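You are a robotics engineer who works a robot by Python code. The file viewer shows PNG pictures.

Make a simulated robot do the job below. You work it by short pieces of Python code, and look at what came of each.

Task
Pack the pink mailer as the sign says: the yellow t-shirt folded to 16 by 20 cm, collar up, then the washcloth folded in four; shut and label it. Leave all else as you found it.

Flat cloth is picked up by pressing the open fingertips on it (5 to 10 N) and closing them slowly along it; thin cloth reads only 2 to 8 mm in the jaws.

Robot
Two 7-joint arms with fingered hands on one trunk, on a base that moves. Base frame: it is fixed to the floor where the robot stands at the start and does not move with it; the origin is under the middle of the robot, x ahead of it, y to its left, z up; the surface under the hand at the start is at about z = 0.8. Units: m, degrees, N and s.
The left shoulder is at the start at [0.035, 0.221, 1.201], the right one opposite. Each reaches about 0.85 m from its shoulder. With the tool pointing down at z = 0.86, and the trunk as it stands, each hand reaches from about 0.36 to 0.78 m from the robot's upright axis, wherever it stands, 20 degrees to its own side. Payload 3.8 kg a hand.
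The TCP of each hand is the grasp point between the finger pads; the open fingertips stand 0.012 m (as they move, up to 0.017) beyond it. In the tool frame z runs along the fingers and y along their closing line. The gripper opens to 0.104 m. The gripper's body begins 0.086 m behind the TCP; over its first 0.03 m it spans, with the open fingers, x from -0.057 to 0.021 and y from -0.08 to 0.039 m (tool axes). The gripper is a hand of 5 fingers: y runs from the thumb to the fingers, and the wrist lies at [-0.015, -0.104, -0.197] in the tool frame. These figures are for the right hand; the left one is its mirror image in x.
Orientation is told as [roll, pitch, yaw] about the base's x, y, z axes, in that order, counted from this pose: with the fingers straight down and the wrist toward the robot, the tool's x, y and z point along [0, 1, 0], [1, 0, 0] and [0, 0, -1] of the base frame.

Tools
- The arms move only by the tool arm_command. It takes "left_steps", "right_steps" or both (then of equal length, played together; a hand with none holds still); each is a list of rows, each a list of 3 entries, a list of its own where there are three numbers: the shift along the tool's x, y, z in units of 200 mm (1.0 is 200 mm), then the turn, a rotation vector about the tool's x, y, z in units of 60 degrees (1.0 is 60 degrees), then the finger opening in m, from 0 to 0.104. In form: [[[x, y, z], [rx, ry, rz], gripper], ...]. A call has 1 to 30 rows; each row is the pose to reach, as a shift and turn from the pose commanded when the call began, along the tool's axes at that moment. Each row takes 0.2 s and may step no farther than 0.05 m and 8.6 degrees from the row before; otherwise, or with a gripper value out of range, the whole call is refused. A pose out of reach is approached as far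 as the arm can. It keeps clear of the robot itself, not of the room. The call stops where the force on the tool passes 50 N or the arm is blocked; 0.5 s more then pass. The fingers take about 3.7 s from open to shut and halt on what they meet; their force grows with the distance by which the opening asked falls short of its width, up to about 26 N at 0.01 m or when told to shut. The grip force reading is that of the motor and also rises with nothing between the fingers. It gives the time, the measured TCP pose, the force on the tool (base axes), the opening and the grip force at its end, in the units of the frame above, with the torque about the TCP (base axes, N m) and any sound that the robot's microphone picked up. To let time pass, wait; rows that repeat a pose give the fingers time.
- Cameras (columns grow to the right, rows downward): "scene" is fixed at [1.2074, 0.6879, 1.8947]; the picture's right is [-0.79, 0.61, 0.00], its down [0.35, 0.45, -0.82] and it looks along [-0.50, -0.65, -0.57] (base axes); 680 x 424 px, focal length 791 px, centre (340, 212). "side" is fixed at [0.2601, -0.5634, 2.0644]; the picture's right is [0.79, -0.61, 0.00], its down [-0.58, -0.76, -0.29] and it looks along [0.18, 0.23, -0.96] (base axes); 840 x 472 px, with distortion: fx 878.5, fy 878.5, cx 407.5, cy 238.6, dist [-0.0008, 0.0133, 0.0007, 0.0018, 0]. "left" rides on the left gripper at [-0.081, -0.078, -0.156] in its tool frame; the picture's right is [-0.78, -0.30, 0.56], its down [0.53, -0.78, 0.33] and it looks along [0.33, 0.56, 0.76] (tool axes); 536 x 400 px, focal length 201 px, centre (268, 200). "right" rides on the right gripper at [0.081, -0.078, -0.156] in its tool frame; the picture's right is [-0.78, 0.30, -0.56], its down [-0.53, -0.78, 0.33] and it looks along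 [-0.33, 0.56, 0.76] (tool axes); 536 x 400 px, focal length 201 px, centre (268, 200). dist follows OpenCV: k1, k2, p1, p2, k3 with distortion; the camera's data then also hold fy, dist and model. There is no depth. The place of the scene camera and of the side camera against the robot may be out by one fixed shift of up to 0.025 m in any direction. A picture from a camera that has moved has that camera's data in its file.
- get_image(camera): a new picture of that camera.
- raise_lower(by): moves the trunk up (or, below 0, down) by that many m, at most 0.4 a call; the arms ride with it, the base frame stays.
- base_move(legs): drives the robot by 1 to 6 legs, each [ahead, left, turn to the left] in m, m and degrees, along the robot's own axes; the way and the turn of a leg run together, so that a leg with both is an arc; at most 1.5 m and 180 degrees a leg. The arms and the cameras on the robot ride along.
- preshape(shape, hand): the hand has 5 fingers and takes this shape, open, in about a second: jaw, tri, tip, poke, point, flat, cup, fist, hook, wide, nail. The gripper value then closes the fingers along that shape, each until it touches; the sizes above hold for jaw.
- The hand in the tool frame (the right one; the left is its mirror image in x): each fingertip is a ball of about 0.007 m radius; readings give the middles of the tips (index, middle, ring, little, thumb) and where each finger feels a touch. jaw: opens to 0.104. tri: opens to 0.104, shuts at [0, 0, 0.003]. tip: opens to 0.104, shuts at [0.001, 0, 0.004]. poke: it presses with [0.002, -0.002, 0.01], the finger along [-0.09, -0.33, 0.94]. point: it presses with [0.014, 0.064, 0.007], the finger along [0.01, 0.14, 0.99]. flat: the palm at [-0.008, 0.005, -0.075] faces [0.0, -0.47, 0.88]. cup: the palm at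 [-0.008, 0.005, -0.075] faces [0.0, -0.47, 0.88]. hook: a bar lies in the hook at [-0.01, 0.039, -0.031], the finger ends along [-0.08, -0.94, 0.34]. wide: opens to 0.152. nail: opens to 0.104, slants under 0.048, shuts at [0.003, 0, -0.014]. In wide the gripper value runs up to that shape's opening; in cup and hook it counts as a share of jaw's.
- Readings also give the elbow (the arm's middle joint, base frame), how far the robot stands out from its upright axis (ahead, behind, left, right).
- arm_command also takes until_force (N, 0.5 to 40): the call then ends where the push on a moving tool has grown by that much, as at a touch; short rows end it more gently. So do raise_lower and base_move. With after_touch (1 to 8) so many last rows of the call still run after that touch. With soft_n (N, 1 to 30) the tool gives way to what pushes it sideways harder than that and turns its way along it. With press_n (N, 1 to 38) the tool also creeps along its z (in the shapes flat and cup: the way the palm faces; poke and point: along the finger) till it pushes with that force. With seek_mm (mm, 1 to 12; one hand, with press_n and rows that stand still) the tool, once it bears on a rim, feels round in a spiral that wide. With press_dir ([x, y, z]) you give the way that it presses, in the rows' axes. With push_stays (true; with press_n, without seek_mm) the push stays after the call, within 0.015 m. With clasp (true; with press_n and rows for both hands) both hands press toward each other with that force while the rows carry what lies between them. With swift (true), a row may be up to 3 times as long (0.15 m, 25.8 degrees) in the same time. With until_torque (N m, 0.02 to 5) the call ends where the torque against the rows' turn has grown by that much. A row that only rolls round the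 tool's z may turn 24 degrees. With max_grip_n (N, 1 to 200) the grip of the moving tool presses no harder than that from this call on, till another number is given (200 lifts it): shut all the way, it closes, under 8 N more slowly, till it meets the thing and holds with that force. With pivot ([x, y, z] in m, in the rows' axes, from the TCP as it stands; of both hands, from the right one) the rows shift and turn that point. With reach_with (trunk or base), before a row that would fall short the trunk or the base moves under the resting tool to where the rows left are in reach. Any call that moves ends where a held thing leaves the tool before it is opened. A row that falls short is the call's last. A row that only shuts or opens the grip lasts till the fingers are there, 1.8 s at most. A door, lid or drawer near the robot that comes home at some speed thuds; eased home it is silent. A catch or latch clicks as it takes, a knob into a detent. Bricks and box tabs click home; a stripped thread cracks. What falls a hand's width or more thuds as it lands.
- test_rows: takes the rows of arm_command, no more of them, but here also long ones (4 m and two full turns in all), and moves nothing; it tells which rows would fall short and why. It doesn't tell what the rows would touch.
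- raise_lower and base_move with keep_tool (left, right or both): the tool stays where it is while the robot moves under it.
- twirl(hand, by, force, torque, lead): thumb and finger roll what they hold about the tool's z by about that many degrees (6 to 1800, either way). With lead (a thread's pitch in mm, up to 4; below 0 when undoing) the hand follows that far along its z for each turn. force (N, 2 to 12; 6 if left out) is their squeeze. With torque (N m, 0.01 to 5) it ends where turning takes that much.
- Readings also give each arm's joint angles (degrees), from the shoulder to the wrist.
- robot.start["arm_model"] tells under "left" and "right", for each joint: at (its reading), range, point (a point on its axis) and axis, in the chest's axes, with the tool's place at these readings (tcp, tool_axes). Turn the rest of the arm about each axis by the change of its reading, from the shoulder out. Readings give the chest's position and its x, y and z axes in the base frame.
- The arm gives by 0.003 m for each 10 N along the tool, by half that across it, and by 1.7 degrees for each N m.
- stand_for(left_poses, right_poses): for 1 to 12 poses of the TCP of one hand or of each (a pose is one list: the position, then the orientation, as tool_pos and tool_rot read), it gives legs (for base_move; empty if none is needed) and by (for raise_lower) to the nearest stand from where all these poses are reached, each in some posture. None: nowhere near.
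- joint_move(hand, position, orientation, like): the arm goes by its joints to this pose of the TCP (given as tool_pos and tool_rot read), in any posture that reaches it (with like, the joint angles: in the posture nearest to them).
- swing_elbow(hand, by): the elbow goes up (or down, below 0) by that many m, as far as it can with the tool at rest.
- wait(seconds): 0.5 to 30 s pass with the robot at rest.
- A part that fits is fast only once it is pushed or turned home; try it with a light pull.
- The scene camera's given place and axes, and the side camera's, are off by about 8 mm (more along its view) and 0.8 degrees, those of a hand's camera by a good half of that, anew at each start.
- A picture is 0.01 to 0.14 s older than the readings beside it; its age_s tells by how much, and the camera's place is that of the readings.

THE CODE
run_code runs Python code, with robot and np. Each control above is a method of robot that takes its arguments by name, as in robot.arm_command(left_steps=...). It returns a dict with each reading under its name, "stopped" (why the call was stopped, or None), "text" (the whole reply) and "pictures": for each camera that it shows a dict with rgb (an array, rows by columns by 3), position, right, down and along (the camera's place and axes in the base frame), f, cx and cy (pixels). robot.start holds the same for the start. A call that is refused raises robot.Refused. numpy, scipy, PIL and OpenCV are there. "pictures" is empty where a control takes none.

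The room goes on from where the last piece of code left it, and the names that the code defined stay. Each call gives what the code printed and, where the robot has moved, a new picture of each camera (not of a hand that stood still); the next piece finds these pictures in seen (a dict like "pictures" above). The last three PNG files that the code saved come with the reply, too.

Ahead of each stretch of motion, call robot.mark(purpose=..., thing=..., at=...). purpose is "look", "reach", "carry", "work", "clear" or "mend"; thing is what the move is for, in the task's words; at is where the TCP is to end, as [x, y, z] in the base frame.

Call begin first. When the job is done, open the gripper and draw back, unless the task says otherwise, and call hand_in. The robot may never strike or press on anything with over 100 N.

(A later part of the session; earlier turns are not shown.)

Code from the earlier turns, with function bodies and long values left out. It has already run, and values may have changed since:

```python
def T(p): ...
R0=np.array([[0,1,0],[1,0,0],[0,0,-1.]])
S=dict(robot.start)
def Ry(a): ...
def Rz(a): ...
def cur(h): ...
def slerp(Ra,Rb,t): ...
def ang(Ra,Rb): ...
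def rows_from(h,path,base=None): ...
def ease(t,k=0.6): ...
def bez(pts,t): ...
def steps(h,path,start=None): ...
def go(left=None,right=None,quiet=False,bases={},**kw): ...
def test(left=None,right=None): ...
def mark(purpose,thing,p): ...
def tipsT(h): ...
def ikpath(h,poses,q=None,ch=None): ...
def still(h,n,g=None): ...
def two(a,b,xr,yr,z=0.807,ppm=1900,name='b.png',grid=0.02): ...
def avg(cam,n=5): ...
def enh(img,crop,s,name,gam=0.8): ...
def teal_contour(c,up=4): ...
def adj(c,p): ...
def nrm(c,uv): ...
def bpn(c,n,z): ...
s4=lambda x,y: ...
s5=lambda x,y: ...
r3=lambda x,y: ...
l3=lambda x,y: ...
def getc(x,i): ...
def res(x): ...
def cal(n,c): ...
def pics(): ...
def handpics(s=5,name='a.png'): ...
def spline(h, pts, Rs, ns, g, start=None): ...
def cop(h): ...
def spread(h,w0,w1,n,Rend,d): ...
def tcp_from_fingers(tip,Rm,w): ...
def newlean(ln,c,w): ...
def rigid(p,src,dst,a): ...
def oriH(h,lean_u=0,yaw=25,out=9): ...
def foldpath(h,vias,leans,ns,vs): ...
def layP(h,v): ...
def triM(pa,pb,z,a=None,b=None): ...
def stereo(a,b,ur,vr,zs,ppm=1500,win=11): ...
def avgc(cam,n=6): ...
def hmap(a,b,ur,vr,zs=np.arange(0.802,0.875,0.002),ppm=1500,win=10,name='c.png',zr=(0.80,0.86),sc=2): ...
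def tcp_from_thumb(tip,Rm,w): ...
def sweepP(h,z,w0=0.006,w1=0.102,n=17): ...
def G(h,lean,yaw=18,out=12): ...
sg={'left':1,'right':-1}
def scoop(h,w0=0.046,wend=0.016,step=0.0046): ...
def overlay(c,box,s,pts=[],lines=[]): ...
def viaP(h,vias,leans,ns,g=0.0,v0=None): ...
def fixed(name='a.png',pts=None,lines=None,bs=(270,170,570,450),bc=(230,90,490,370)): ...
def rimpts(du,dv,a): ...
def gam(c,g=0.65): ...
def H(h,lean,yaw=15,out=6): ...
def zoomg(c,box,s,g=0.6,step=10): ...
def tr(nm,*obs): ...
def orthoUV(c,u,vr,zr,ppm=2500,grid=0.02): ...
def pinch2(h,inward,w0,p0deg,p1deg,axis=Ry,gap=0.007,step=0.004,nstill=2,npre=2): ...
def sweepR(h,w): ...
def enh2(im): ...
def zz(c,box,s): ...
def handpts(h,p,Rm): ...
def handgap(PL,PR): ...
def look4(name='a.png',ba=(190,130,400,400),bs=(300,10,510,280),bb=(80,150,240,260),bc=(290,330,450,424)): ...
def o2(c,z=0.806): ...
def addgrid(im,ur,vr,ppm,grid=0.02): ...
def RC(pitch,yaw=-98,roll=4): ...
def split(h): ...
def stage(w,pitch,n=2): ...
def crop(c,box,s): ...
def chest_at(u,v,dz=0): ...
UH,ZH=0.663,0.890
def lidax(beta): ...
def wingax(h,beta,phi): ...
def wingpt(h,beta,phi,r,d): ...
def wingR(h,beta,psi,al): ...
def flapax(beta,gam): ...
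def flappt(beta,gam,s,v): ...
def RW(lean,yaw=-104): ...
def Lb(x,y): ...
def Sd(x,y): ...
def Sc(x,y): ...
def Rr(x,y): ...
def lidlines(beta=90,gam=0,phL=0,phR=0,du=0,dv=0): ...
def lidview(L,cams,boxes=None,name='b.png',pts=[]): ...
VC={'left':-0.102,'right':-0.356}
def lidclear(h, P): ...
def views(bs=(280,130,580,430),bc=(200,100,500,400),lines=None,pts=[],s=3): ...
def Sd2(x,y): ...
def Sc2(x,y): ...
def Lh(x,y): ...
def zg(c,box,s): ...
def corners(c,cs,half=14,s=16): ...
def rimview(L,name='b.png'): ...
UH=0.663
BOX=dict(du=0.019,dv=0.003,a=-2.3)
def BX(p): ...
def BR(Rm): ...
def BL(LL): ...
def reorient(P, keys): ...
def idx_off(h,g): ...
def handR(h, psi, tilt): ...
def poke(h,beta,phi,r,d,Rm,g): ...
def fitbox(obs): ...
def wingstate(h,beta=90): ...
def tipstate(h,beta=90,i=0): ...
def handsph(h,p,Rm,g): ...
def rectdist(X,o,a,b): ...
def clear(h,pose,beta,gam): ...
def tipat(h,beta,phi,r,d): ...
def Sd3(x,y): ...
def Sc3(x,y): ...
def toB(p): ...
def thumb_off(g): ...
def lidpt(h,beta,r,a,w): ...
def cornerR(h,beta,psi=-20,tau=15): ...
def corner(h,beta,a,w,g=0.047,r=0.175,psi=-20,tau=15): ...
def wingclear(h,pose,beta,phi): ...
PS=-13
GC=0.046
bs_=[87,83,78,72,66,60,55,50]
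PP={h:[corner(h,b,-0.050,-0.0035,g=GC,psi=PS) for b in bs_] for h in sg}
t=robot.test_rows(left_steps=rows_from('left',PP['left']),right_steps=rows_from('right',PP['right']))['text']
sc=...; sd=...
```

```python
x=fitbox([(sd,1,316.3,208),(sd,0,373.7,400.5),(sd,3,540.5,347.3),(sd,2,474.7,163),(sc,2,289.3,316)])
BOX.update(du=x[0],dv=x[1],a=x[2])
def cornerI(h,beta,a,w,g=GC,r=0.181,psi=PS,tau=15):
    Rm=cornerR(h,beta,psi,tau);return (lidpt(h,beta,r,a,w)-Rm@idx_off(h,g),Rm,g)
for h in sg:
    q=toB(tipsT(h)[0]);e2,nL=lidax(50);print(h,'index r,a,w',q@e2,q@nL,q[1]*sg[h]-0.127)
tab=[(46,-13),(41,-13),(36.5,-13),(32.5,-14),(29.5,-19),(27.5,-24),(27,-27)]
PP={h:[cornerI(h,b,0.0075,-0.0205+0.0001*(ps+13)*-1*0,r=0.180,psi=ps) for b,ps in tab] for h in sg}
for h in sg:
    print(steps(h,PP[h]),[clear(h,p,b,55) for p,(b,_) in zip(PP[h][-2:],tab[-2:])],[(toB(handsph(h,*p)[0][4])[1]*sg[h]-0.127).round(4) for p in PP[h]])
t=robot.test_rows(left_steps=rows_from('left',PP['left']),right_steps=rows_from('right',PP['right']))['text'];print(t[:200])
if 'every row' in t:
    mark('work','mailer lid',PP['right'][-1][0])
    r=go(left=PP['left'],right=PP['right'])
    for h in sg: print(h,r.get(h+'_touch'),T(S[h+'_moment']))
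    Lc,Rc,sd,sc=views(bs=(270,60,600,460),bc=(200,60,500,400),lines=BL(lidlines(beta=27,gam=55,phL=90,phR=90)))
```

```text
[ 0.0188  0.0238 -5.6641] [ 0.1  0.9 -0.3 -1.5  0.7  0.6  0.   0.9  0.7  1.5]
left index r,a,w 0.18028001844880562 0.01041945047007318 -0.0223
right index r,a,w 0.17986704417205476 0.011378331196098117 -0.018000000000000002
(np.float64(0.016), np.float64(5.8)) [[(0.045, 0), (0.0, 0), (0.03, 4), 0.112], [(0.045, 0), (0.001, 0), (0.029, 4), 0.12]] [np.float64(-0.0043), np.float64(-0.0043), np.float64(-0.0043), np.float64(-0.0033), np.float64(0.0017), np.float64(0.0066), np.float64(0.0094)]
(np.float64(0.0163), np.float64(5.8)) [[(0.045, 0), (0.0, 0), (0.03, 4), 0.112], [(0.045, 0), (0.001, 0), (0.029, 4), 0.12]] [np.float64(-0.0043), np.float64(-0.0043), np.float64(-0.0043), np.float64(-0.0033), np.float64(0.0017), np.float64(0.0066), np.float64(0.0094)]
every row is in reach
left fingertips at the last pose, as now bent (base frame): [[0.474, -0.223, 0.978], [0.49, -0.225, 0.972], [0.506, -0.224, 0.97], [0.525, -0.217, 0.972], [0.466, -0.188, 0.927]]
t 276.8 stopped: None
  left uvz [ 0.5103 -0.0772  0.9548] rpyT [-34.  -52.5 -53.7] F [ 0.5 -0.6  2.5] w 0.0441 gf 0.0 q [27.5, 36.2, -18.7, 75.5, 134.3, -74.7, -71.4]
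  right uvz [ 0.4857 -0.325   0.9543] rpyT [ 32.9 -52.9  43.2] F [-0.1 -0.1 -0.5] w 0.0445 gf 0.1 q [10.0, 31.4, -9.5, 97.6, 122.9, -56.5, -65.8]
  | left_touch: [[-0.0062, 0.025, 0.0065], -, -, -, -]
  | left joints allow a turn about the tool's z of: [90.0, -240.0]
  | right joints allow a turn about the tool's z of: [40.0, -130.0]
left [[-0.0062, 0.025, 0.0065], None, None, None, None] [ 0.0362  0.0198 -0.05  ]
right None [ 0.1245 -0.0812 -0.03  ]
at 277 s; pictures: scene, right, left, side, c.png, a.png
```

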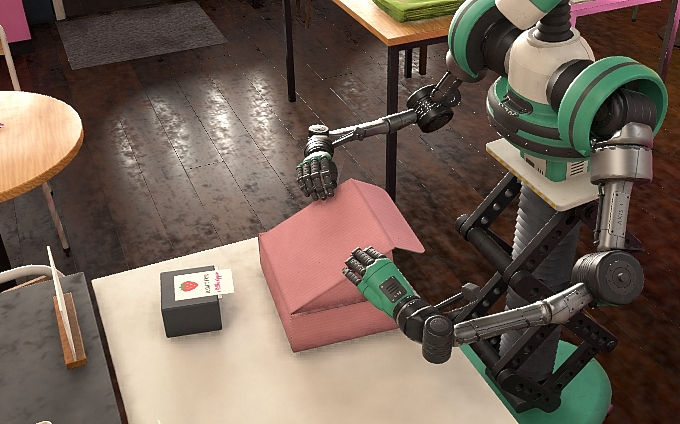

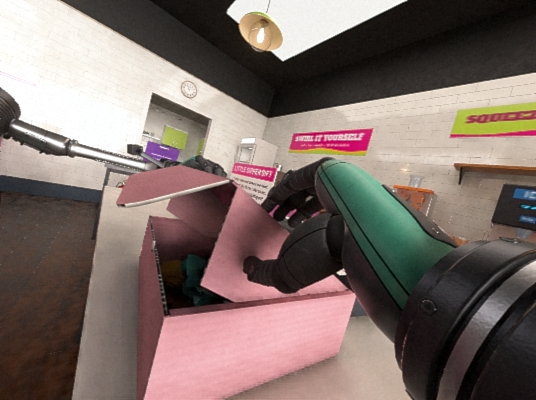

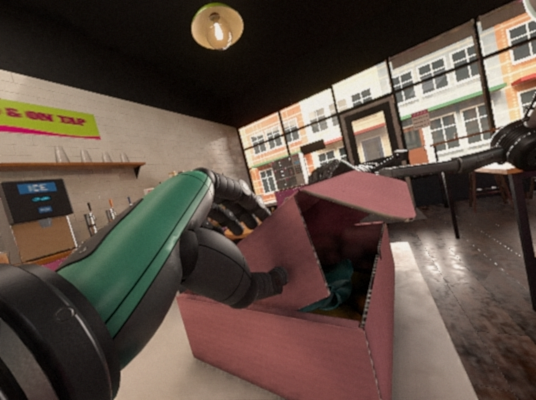

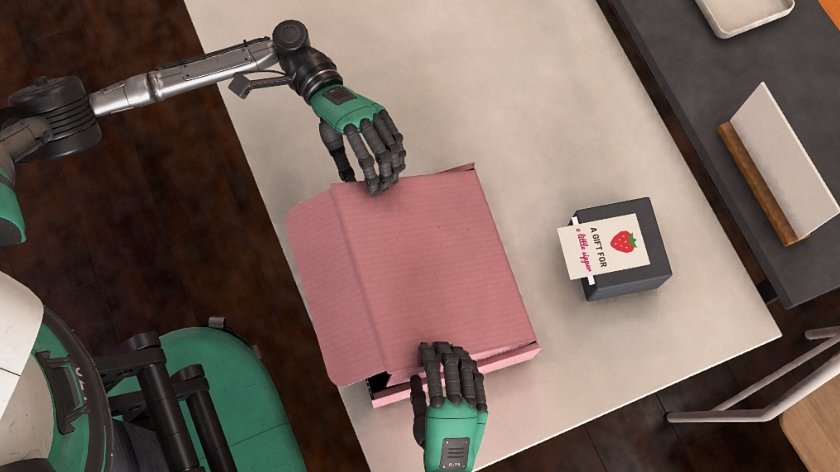

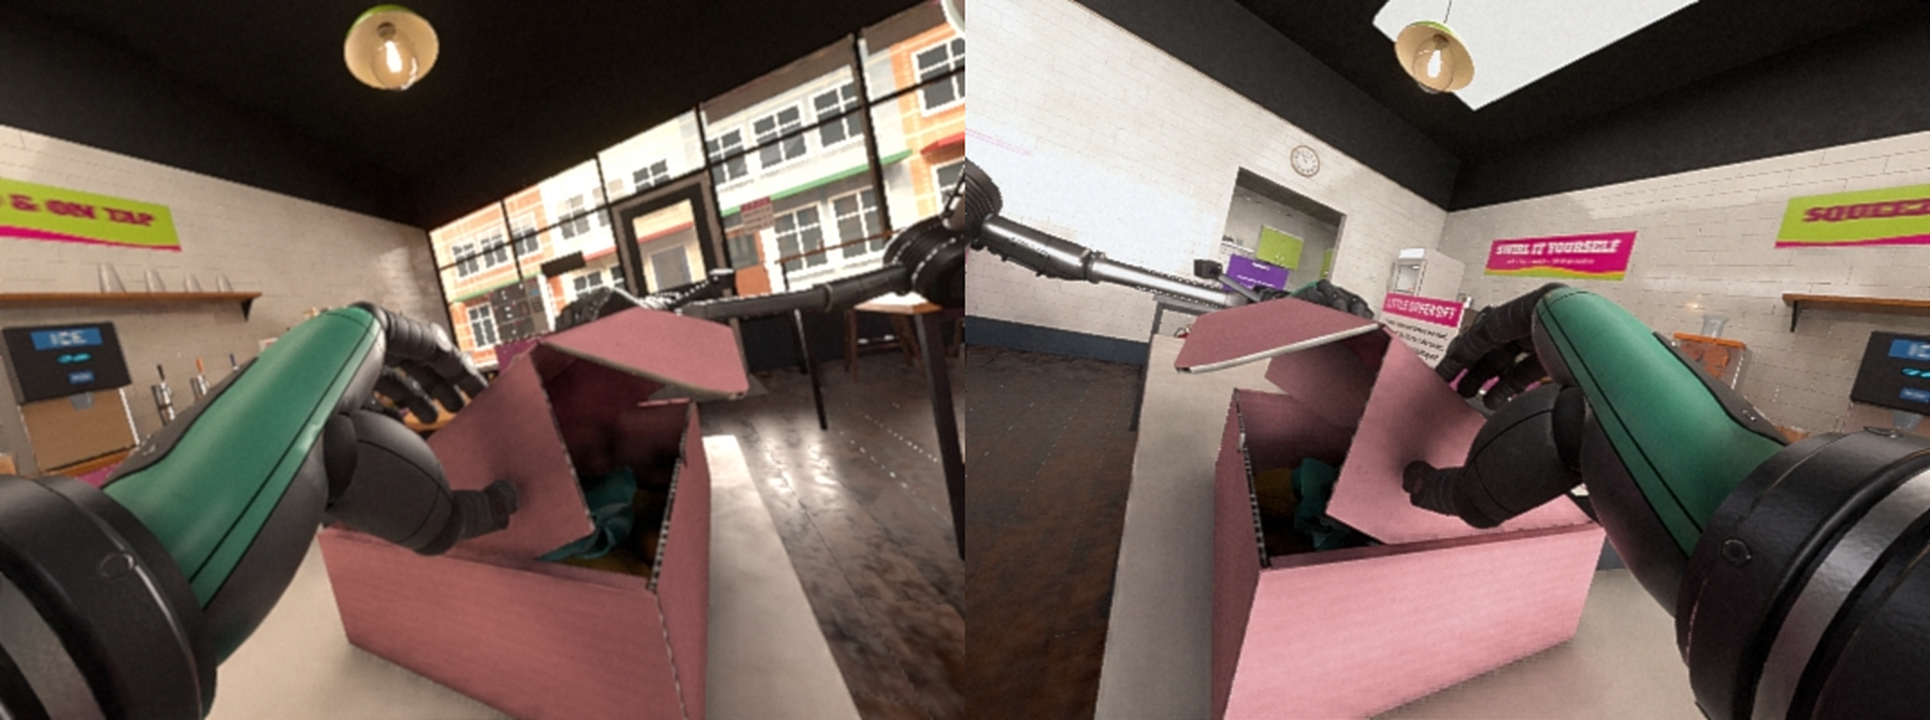

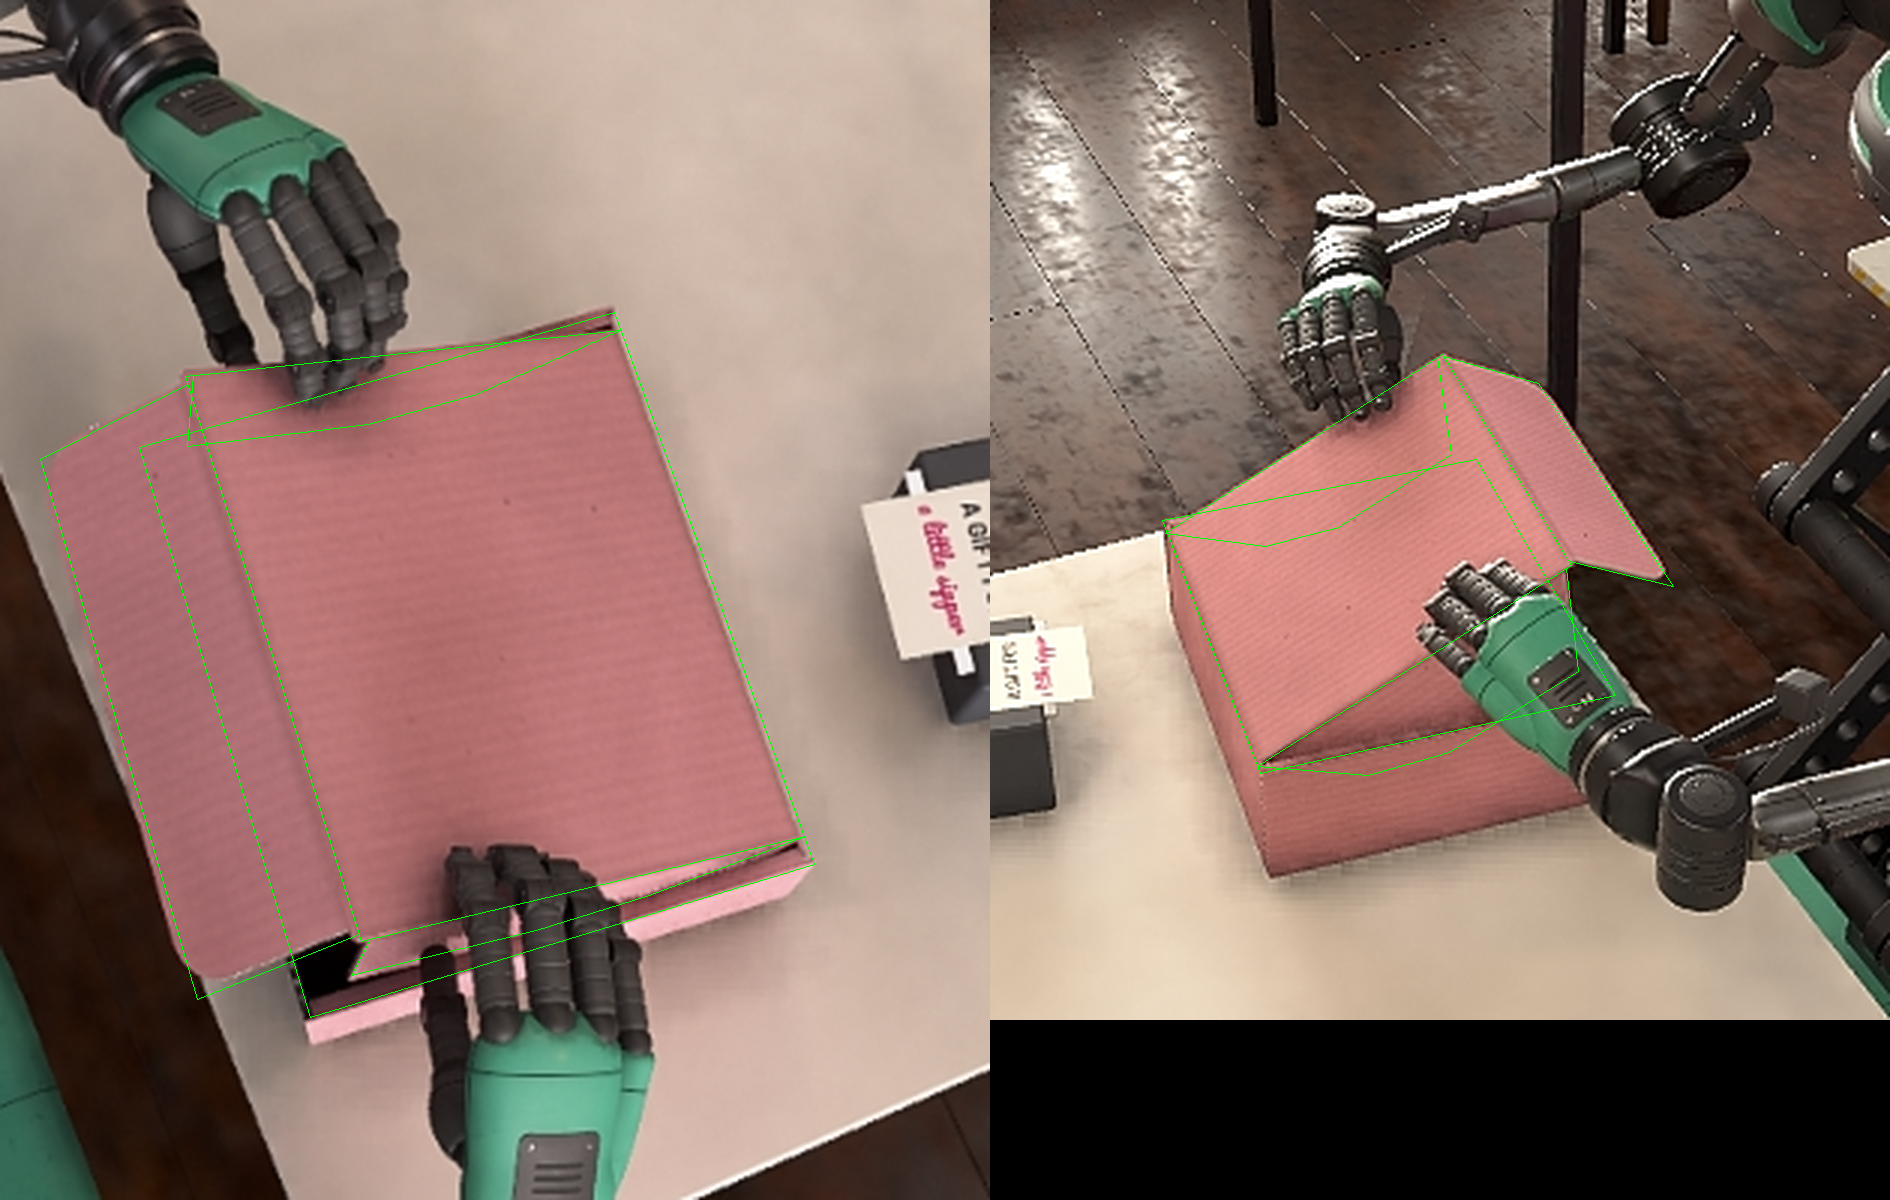

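```python
def boxpt(beta,r,a,y):
    e2,nL=lidax(beta);return BX(np.array([UH,-0.229+y,ZH])+r*e2+a*nL)
GL=0.035
def pinL(beta,r=0.065,y=-0.015,a=0.0075,yaw=-95,lean=10):
    Rm=BR(Ry(-lean)@Rz(yaw)@R0);return (boxpt(beta,r,a,y)-Rm@idx_off('left',GL),Rm,GL)
def flapball(beta,gam,s,y,a=0.0085):
    e,n=flapax(beta,gam);return BX(flappt(beta,gam,s,-0.229+y)+a*n)
def tuckR(beta,gam,s=0.05,y=-0.05,yaw=25,pitch=30,g=0.06,a=0.0085):
    Rm=BR(Rz(yaw)@Ry(-pitch)@R0);return (flapball(beta,gam,s,y,a)-Rm@thumb_off(g),Rm,g)
def lidco(p,beta):
    q=toB(p);e2,nL=lidax(beta);return np.round([q@e2,q@nL,q[1]],4)
for yaw,pitch in ((25,30),(15,30),(35,30),(25,40)):
    A=[pinL(27),pinL(27),pinL(27),pinL(17)];B=[tuckR(27,55,yaw=yaw,pitch=pitch),tuckR(27,85,yaw=yaw,pitch=pitch),tuckR(27,108,yaw=yaw,pitch=pitch),tuckR(17,108,yaw=yaw,pitch=pitch+10)]
    print(yaw,pitch,handgap(A,B),[lidco(handsph('right',*b)[0][i],bb) for b,bb in ((B[2],27),(B[3],17)) for i in (0,1)])
    ikpath('right',B)
print(clear('left',pinL(27),27,55),[lidco(x,27) for x in handsph('left',*pinL(27))[0][[0,1,4,7,14]]])
ikpath('left',[pinL(27),pinL(0)])
```

```text
25 30 [0.088 0.076 0.06  0.07 ] [array([ 0.1897,  0.0083, -0.0169]), array([ 0.1833,  0.0115, -0.0323]), array([ 0.1896,  0.0098, -0.02  ]), array([ 0.1827,  0.0119, -0.0354])]
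right [ 0.432 -0.231  1.001] err 0.003 0.3 q [ -5.  -5. -32. 141. -16. -67.   2.] elbow [ 0.03 -0.41  0.91] wrist [ 0.31 -0.29  1.1 ]
right [ 0.447 -0.232  0.979] err 0.000 0.0 q [ -6.  -3. -30. 138. -14. -62.   3.] elbow [ 0.02 -0.42  0.91] wrist [ 0.32 -0.29  1.08]
right [ 0.464 -0.234  0.968] err 0.000 0.0 q [ -4.  -3. -28. 134. -11. -61.   3.] elbow [ 0.03 -0.42  0.91] wrist [ 0.34 -0.29  1.07]
right [ 0.454 -0.235  0.934] err 0.000 0.0 q [-16.   2. -27. 132. -14. -36.   6.] elbow [-0.02 -0.44  0.92] wrist [ 0.31 -0.3   1.01]
15 30 [0.094 0.08  0.064 0.072] [array([ 0.1854,  0.0105, -0.0273]), array([ 0.1814,  0.0125, -0.0437]), array([ 0.1853,  0.0111, -0.0292]), array([ 0.1811,  0.0124, -0.0456])]
right [ 0.434 -0.236  1.001] err 0.000 0.0 q [-13. -15. -36. 140. -33. -62.   3.] elbow [-0.01 -0.36  0.93] wrist [ 0.3  -0.27  1.1 ]
right [ 0.448 -0.238  0.979] err 0.000 0.0 q [-13. -14. -33. 136. -31. -59.   4.] elbow [-0.01 -0.36  0.93] wrist [ 0.31 -0.28  1.08]
right [ 0.465 -0.239  0.968] err 0.000 0.0 q [-10. -14. -30. 133. -28. -57.   4.] elbow [ 0.   -0.36  0.93] wrist [ 0.33 -0.28  1.07]
right [ 0.455 -0.239  0.934] err 0.000 0.0 q [-21.  -9. -29. 131. -33. -33.  12.] elbow [-0.05 -0.39  0.93] wrist [ 0.31 -0.28  1.01]
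35 30 [0.081 0.074 0.058 0.07 ] [array([ 0.1956,  0.0053, -0.0075]), array([ 0.1869,  0.0097, -0.0215]), array([ 0.1953,  0.0081, -0.0118]), array([ 0.1859,  0.0109, -0.0257])]
right [ 0.43  -0.226  1.001] err 0.003 0.3 q [ -1.   3. -28. 141.   2. -68.  -1.] elbow [ 0.05 -0.45  0.91] wrist [ 0.32 -0.31  1.1 ]
right [ 0.444 -0.227  0.979] err 0.000 0.0 q [ -2.   4. -26. 138.   3. -63.  -2.] elbow [ 0.05 -0.46  0.91] wrist [ 0.33 -0.31  1.08]
right [ 0.462 -0.229  0.968] err 0.000 0.0 q [  0.   4. -25. 134.   5. -61.  -2.] elbow [ 0.06 -0.46  0.91] wrist [ 0.35 -0.31  1.07]
right [ 0.452 -0.231  0.934] err 0.000 0.0 q [-11.  10. -24. 132.   6. -36.  -4.] elbow [-0.   -0.49  0.92] wrist [ 0.33 -0.32  1.01]
25 40 [0.098 0.09  0.074 0.085] [array([ 0.2005,  0.0149, -0.02  ]), array([ 0.1941,  0.0182, -0.0354]), array([ 0.2002,  0.0164, -0.0239]), array([ 0.1934,  0.0185, -0.0393])]
right [ 0.428 -0.232  1.006] err 0.011 0.8 q [ -9.   5. -34. 141. -21. -51.  14.] elbow [ 0.01 -0.46  0.91] wrist [ 0.3  -0.29  1.07]
right [ 0.443 -0.234  0.984] err 0.000 0.0 q [ -9.   8. -32. 139. -18. -48.  14.] elbow [ 0.01 -0.47  0.91] wrist [ 0.3  -0.3   1.06]
right [ 0.46  -0.236  0.974] err 0.000 0.0 q [ -7.   8. -30. 136. -16. -46.  15.] elbow [ 0.02 -0.47  0.91] wrist [ 0.32 -0.3   1.05]
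right [ 0.449 -0.237  0.938] err 0.000 0.0 q [-20.   6. -27. 130. -25. -20.  18.] elbow [-0.04 -0.47  0.93] wrist [ 0.3  -0.3   0.98]
[(0.075, 14), (0.001, 0), (0.027, 0), 0.118] [array([ 0.065 ,  0.0075, -0.015 ]), array([ 0.0514,  0.0177, -0.0165]), array([0.0574, 0.0145, 0.0343]), array([ 0.0914,  0.0365, -0.034 ]), array([0.2138, 0.0956, 0.0936])]
left [ 0.614 -0.203  0.932] err 0.000 0.0 q [ 70.  15. -54.  57.  85. -78. -74.] elbow [0.32 0.05 1.1 ] wrist [ 0.62 -0.13  1.09]
left [ 0.604 -0.202  0.903] err 0.000 0.0 q [ 66.  16. -54.  60.  84. -76. -74.] elbow [0.31 0.05 1.08] wrist [ 0.6  -0.13  1.06]
at 277 s; pictures: none, as the robot has not moved
```

```python
pe,Re,_=pinL(27);p0,Ra=cur('left');print(ang(Ra,Re))
I0=tipsT('left')[0]
ctrl=[I0,boxpt(27,0.175,0.05,0.125),boxpt(27,0.14,0.06,0.09),boxpt(27,0.07,0.05,-0.01),boxpt(27,0.065,0.0075,-0.015)]
n=14;PL=[]
for i in range(1,n+1):
    t=ease(i/n,0.6);Rm=slerp(Ra,Re,min(1,i/9.5));g=0.045+(GL-0.045)*min(1,i/3)
    PL.append((bez(ctrl,t)-Rm@idx_off('left',g),Rm,g))
print(steps('left',PL),handgap(PL,still('right',n)).min())
for p in PL: print(lidco(handsph('left',*p)[0][4],27),clear('left',p,27,55))
test(left=PL)
```

```text
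68.82262491618721
(np.float64(0.025), np.float64(7.2)) 0.068
[ 0.1719 -0.0325  0.1412] [(0.047, 0), (0.006, 0), (0.04, 4), 0.131]
[ 0.1687 -0.0178  0.1462] [(0.051, 0), (0.014, 0), (0.052, 4), 0.143]
[ 0.1639 -0.0025  0.1482] [(0.058, 0), (0.014, 4), (0.064, 4), 0.154]
[0.1568 0.0104 0.1483] [(0.067, 0), (0.017, 4), (0.072, 4), 0.162]
[0.1469 0.0224 0.1432] [(0.079, 0), (0.021, 4), (0.078, 4), 0.169]
[0.1342 0.0324 0.1325] [(0.092, 0), (0.026, 4), (0.081, 4), 0.172]
[0.1197 0.0399 0.1169] [(0.105, 7), (0.033, 4), (0.081, 4), 0.172]
[0.1044 0.0447 0.0981] [(0.113, 7), (0.038, 4), (0.078, 4), 0.169]
[0.0901 0.0468 0.0786] [(0.108, 14), (0.036, 0), (0.074, 4), 0.165]
[0.0777 0.0436 0.0612] [(0.103, 14), (0.03, 0), (0.062, 0), 0.153]
[0.0679 0.036  0.0482] [(0.095, 14), (0.022, 0), (0.051, 0), 0.142]
[0.0618 0.0279 0.0399] [(0.088, 14), (0.014, 0), (0.041, 0), 0.132]
[0.0586 0.0204 0.0357] [(0.081, 14), (0.006, 0), (0.033, 0), 0.124]
[0.0574 0.0145 0.0343] [(0.075, 14), (0.001, 0), (0.027, 0), 0.118]
every row is in reach
left fingertips at the last pose, as now bent (base frame): [[0.526, -0.376, 0.925], [0.541, -0.383, 0.928], [0.554, -0.391, 0.935], [0.565, -0.399, 0.95], [0.555, -0.324, 0.928]]
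at 277 s; pictures: scene, side
```

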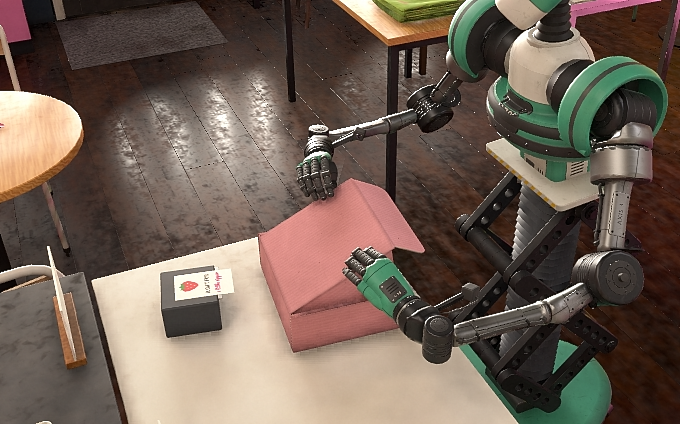

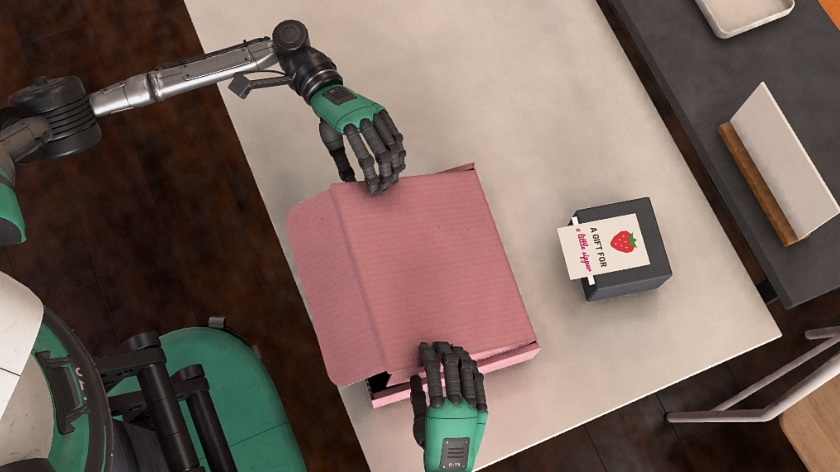

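```python
nL27=BR(np.eye(3))@lidax(27)[1]
PL=[(p+nL27*0.0015*min(1,i/10),Rm,g) for i,(p,Rm,g) in enumerate(PL)]
mark('reach','mailer lid',PL[-1][0])
r=go(left=PL)
for h in sg: print(h,r.get(h+'_touch'),lidco(tipsT(h)[0],27))
Lc,Rc,sd,sc=views(bs=(270,60,600,460),bc=(200,60,500,400),lines=BL(lidlines(beta=27,gam=55,phL=90,phR=90)))
```

```text
t 280.3 stopped: None
  left uvz [ 0.6148 -0.2036  0.9331] rpyT [  10.2    1.  -100.4] F [ 1.7 -0.9  3.1] w 0.035 gf 0.0 q [69.9, 15.0, -53.2, 57.5, 84.0, -78.1, -73.4]
  right uvz [ 0.4857 -0.325   0.9538] rpyT [ 33.  -52.9  43.1] F [ 0.4  0.6 -0.1] w 0.0464 gf 0.0 q [10.0, 31.4, -9.5, 97.6, 122.9, -56.5, -65.8]
  | left_touch: [[-0.0089, 0.0249, 0.0111], -, -, -, -]
  | right_touch: [[0.0072, 0.024, 0.0058], -, -, -, -]
  | left joints allow a turn about the tool's z of: [30.0, -200.0]
left [[-0.0089, 0.0249, 0.0111], None, None, None, None] [ 0.0644  0.0092 -0.0151]
right [[0.0072, 0.024, 0.0058], None, None, None, None] [ 0.1799  0.007  -0.1063]
at 280 s; pictures: scene, left, side, c.png, a.png
```

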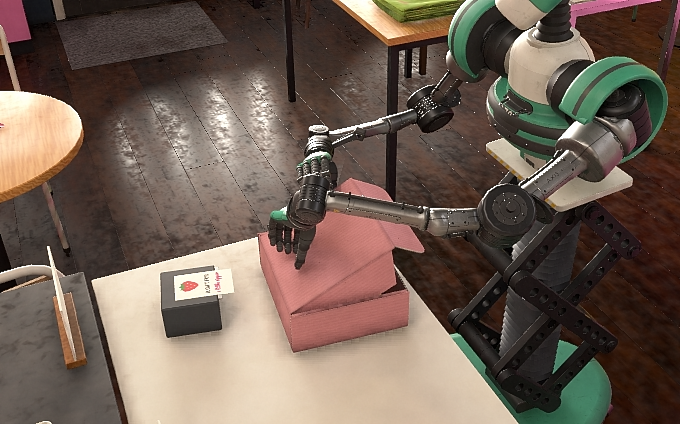

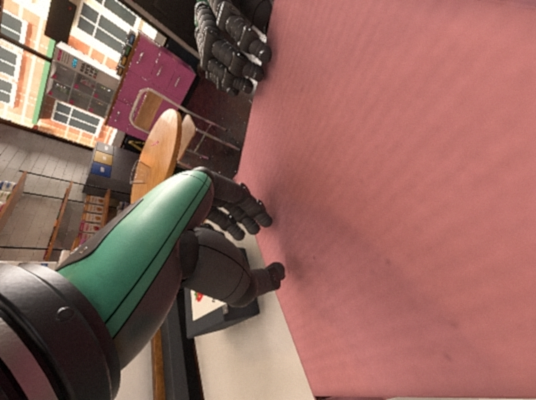

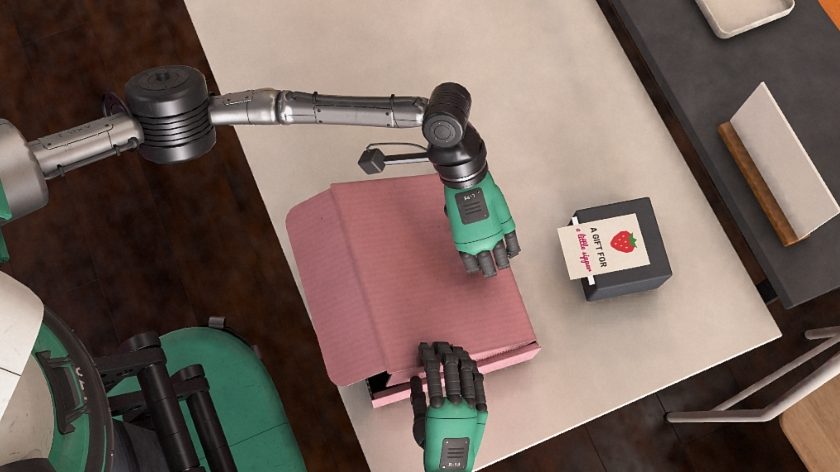

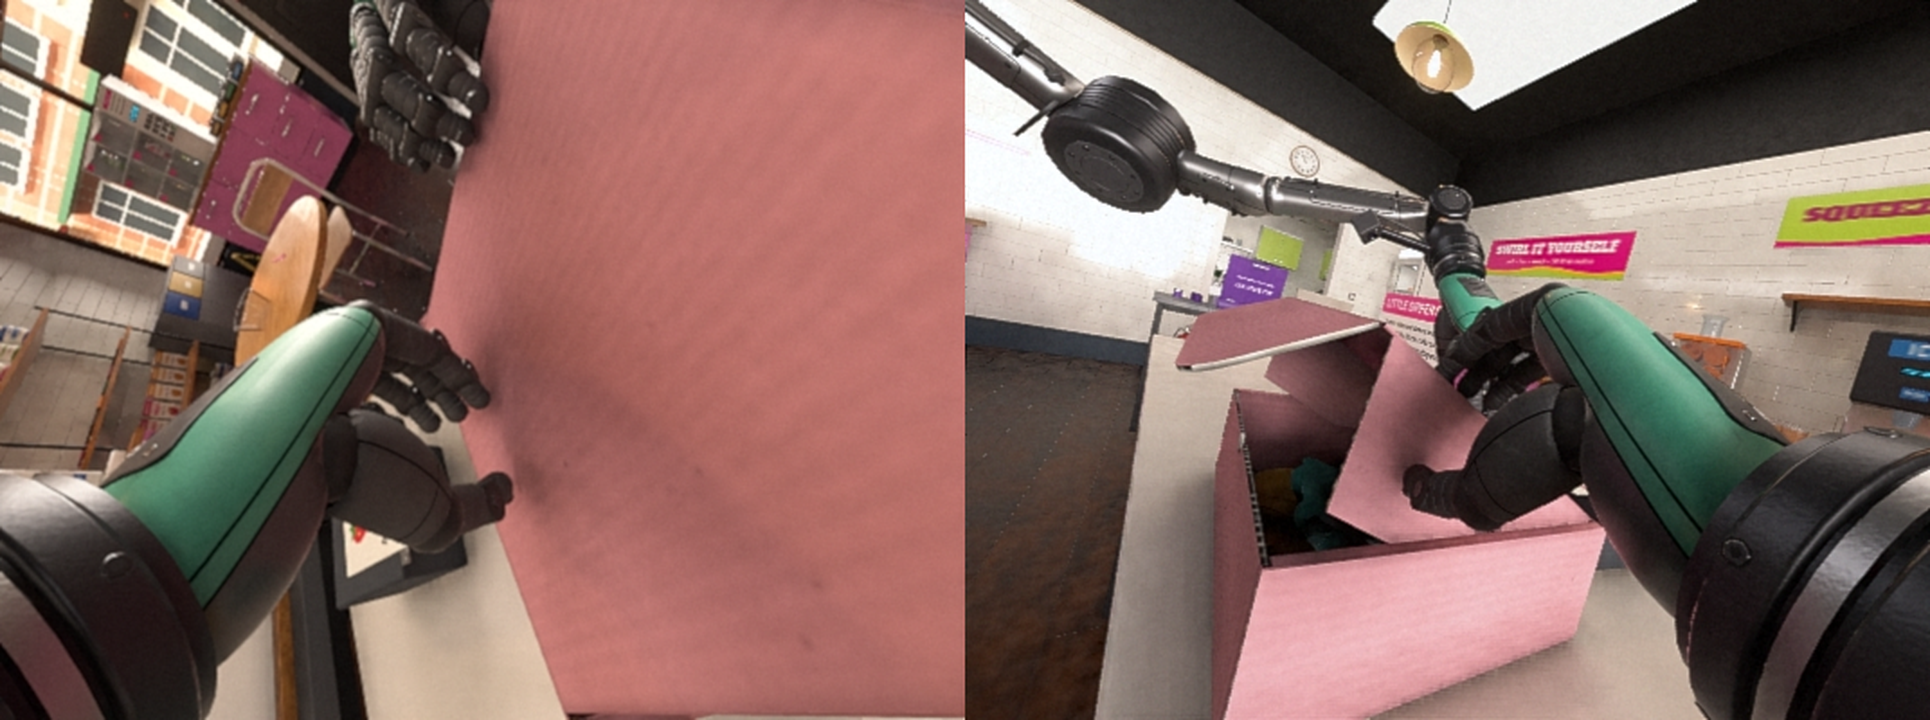

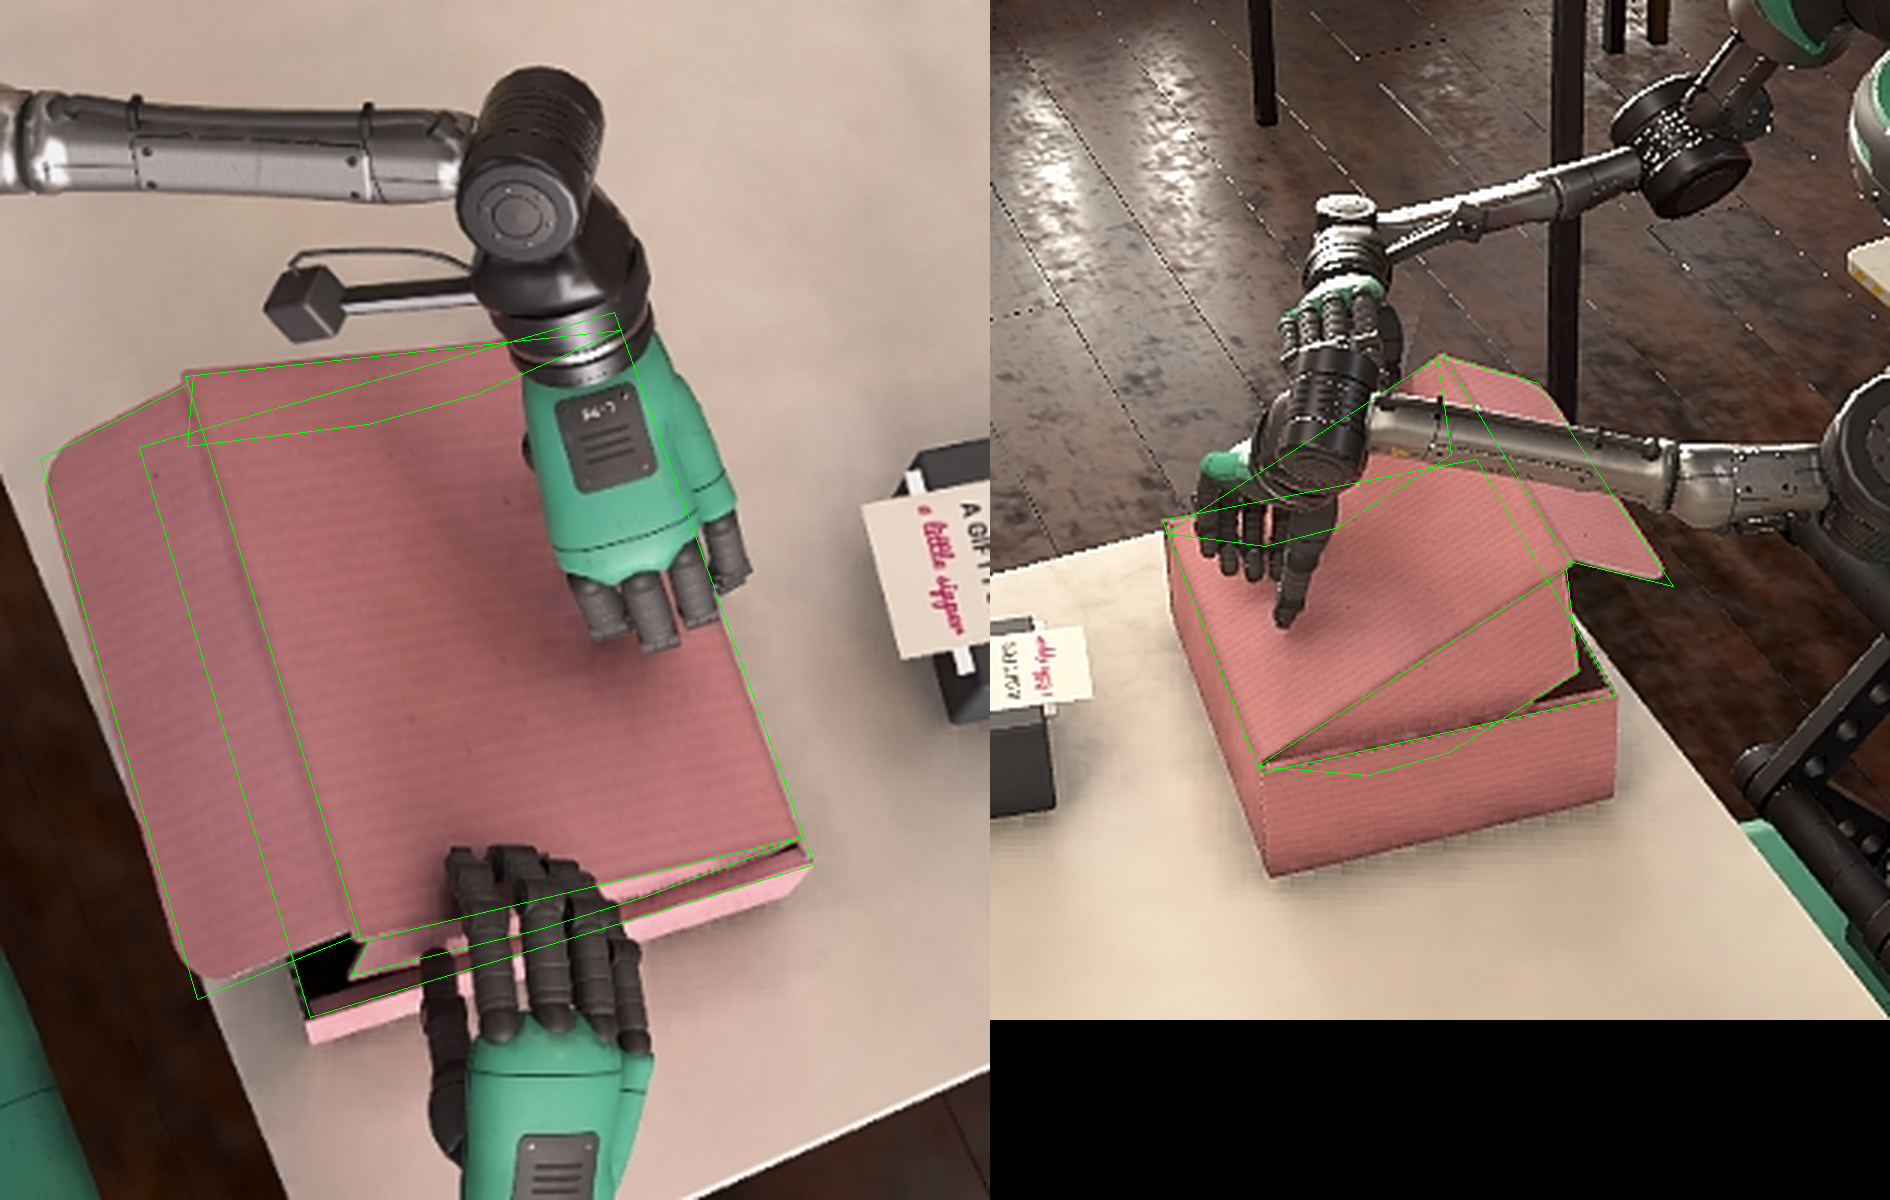

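```python
KW=dict(y=-0.04,yaw=20,pitch=22,g=0.068)
pe,Re,ge=tuckR(27,55,a=0.012,**KW);p0,Ra=cur('right');print(ang(Ra,Re))
T0=tipsT('right')[4]
ctrl=[T0,boxpt(27,0.185,-0.02,-0.175),flapball(27,55,0.02,-0.18,0.05),flapball(27,55,0.05,-0.06,0.06),flapball(27,55,0.05,KW['y'],0.012)]
n=12;PR=[]
for i in range(1,n+1):
    t=ease(i/n,0.45);Rm=slerp(Ra,Re,min(1,i/9));g=0.046+(ge-0.046)*min(1,i/6)
    PR.append((bez(ctrl,t)-Rm@thumb_off(g),Rm,g))
gams=[62,71,80,89,97,104,108]
PR+=[tuckR(27,gm,**KW) for gm in gams]
print(steps('right',PR),handgap(still('left',len(PR)),PR).round(3))
for p,gm in zip(PR,[55]*n+gams): print(lidco(handsph('right',*p)[0][4],27),lidco(handsph('right',*p)[0][0],27),clear('right',p,27,gm))
test(right=PR);ikpath('right',PR[::3])
```

```text
63.071952751301396
(np.float64(0.0226), np.float64(7.0)) [0.073 0.081 0.089 0.098 0.106 0.112 0.116 0.108 0.099 0.09  0.079 0.074 0.071 0.067 0.063 0.057 0.052 0.048 0.045]
[ 0.1772 -0.041  -0.144 ] [ 0.1783  0.0147 -0.1106] [(0.048, 0), (0.008, 0), (0.035, 4), 0.126]
[ 0.1857 -0.0337 -0.1516] [ 0.1811  0.0242 -0.1151] [(0.048, 0), (0.017, 0), (0.047, 4), 0.136]
[ 0.1993 -0.0254 -0.1569] [ 0.1885  0.0345 -0.1179] [(0.045, 4), (0.027, 0), (0.062, 4), 0.15]
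[ 0.2174 -0.0173 -0.1574] [ 0.1999  0.0443 -0.1166] [(0.032, 4), (0.028, 4), (0.077, 4), 0.165]
[ 0.2379 -0.0108 -0.151 ] [ 0.2131  0.0523 -0.1093] [(0.02, 4), (0.02, 4), (0.09, 4), 0.18]
[ 0.2575 -0.0071 -0.1373] [ 0.225   0.0573 -0.0956] [(0.015, 4), (0.022, 4), (0.102, 4), 0.193]
[ 0.273  -0.0068 -0.1176] [ 0.2346  0.0558 -0.0784] [(0.024, 4), (0.036, 4), (0.11, 4), 0.2]
[ 0.2825 -0.0097 -0.0953] [ 0.2384  0.051  -0.0593] [(0.03, 4), (0.045, 0), (0.113, 4), 0.202]
[ 0.2854 -0.0151 -0.0741] [ 0.2362  0.0438 -0.042 ] [(0.029, 4), (0.037, 0), (0.11, 4), 0.198]
[ 0.2829 -0.0217 -0.0571] [ 0.2336  0.0372 -0.025 ] [(0.023, 4), (0.03, 0), (0.104, 4), 0.191]
[ 0.2768 -0.0284 -0.0459] [ 0.2276  0.0306 -0.0138] [(0.014, 4), (0.024, 0), (0.095, 4), 0.182]
[ 0.2695 -0.0341 -0.04  ] [ 0.2203  0.0249 -0.0079] [(0.005, 4), (0.018, 0), (0.086, 4), 0.174]
[ 0.262  -0.0401 -0.04  ] [ 0.2127  0.0188 -0.0079] [(0.002, 4), (0.012, 0), (0.076, 4), 0.165]
[ 0.2553 -0.0445 -0.04  ] [ 0.2061  0.0144 -0.0079] [(0.001, 4), (0.007, 0), (0.069, 4), 0.158]
[ 0.2481 -0.0477 -0.04  ] [ 0.1988  0.0111 -0.0079] [(0.002, 4), (0.004, 0), (0.062, 4), 0.152]
[ 0.2404 -0.0499 -0.04  ] [ 0.1912  0.0091 -0.0079] [(0.002, 4), (0.002, 0), (0.056, 4), 0.147]
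[ 0.2333 -0.0507 -0.04  ] [ 0.1841  0.0083 -0.0079] [(0.001, 4), (0.001, 0), (0.052, 4), 0.143]
[ 0.2272 -0.0506 -0.04  ] [ 0.1779  0.0084 -0.0079] [(0.001, 4), (0.001, 0), (0.049, 4), 0.14]
[ 0.2236 -0.0502 -0.04  ] [ 0.1744  0.0088 -0.0079] [(0.001, 4), (0.002, 0), (0.048, 4), 0.139]
right hand would fall short: row 7, 8, 9, 10 (row 7: joint 4 at its end (1 is at the shoulder); short by 0.016 m and 5.0 degrees; another posture of the arm reaches the last pose; with reach_with the robot looks for a place from which the rows are in reach)
right fingertips at the last pose, as now bent (base frame): [[0.429, -0.331, 0.973], [0.43, -0.348, 0.973], [0.428, -0.365, 0.977], [0.426, -0.379, 0.989], [0.372, -0.336, 0.951]]
right [ 0.486 -0.331  0.96 ] err 0.000 0.0 q [  7.  36.  -9. 105. 118. -48. -59.] elbow [ 0.09 -0.61  0.96] wrist [ 0.44 -0.49  0.99]
right [ 0.469 -0.339  0.999] err 0.000 0.0 q [ -1.  33.   0. 129.  72. -46. -16.] elbow [ 0.06 -0.61  0.96] wrist [ 0.38 -0.47  1.07]
right [ 0.437 -0.297  1.03 ] err 0.019 3.6 q [  6. -13.  -6. 141.  15. -87. -15.] elbow [ 0.09 -0.38  0.92] wrist [ 0.35 -0.38  1.13]
right [ 0.431 -0.238  1.018] err 0.000 0.0 q [  1. -12. -33. 141. -23. -83.   2.] elbow [ 0.06 -0.37  0.92] wrist [ 0.31 -0.28  1.13]
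right [ 0.443 -0.222  0.992] err 0.000 0.0 q [ -0. -11. -34. 136. -23. -77.   4.] elbow [ 0.05 -0.37  0.92] wrist [ 0.33 -0.27  1.11]
right [ 0.457 -0.224  0.973] err 0.000 0.0 q [ -0. -11. -31. 132. -21. -74.   5.] elbow [ 0.05 -0.38  0.92] wrist [ 0.34 -0.27  1.09]
right [ 0.472 -0.225  0.965] err 0.000 0.0 q [  1. -11. -29. 130. -20. -72.   4.] elbow [ 0.06 -0.38  0.92] wrist [ 0.36 -0.27  1.08]
at 280 s; pictures: scene, side
```

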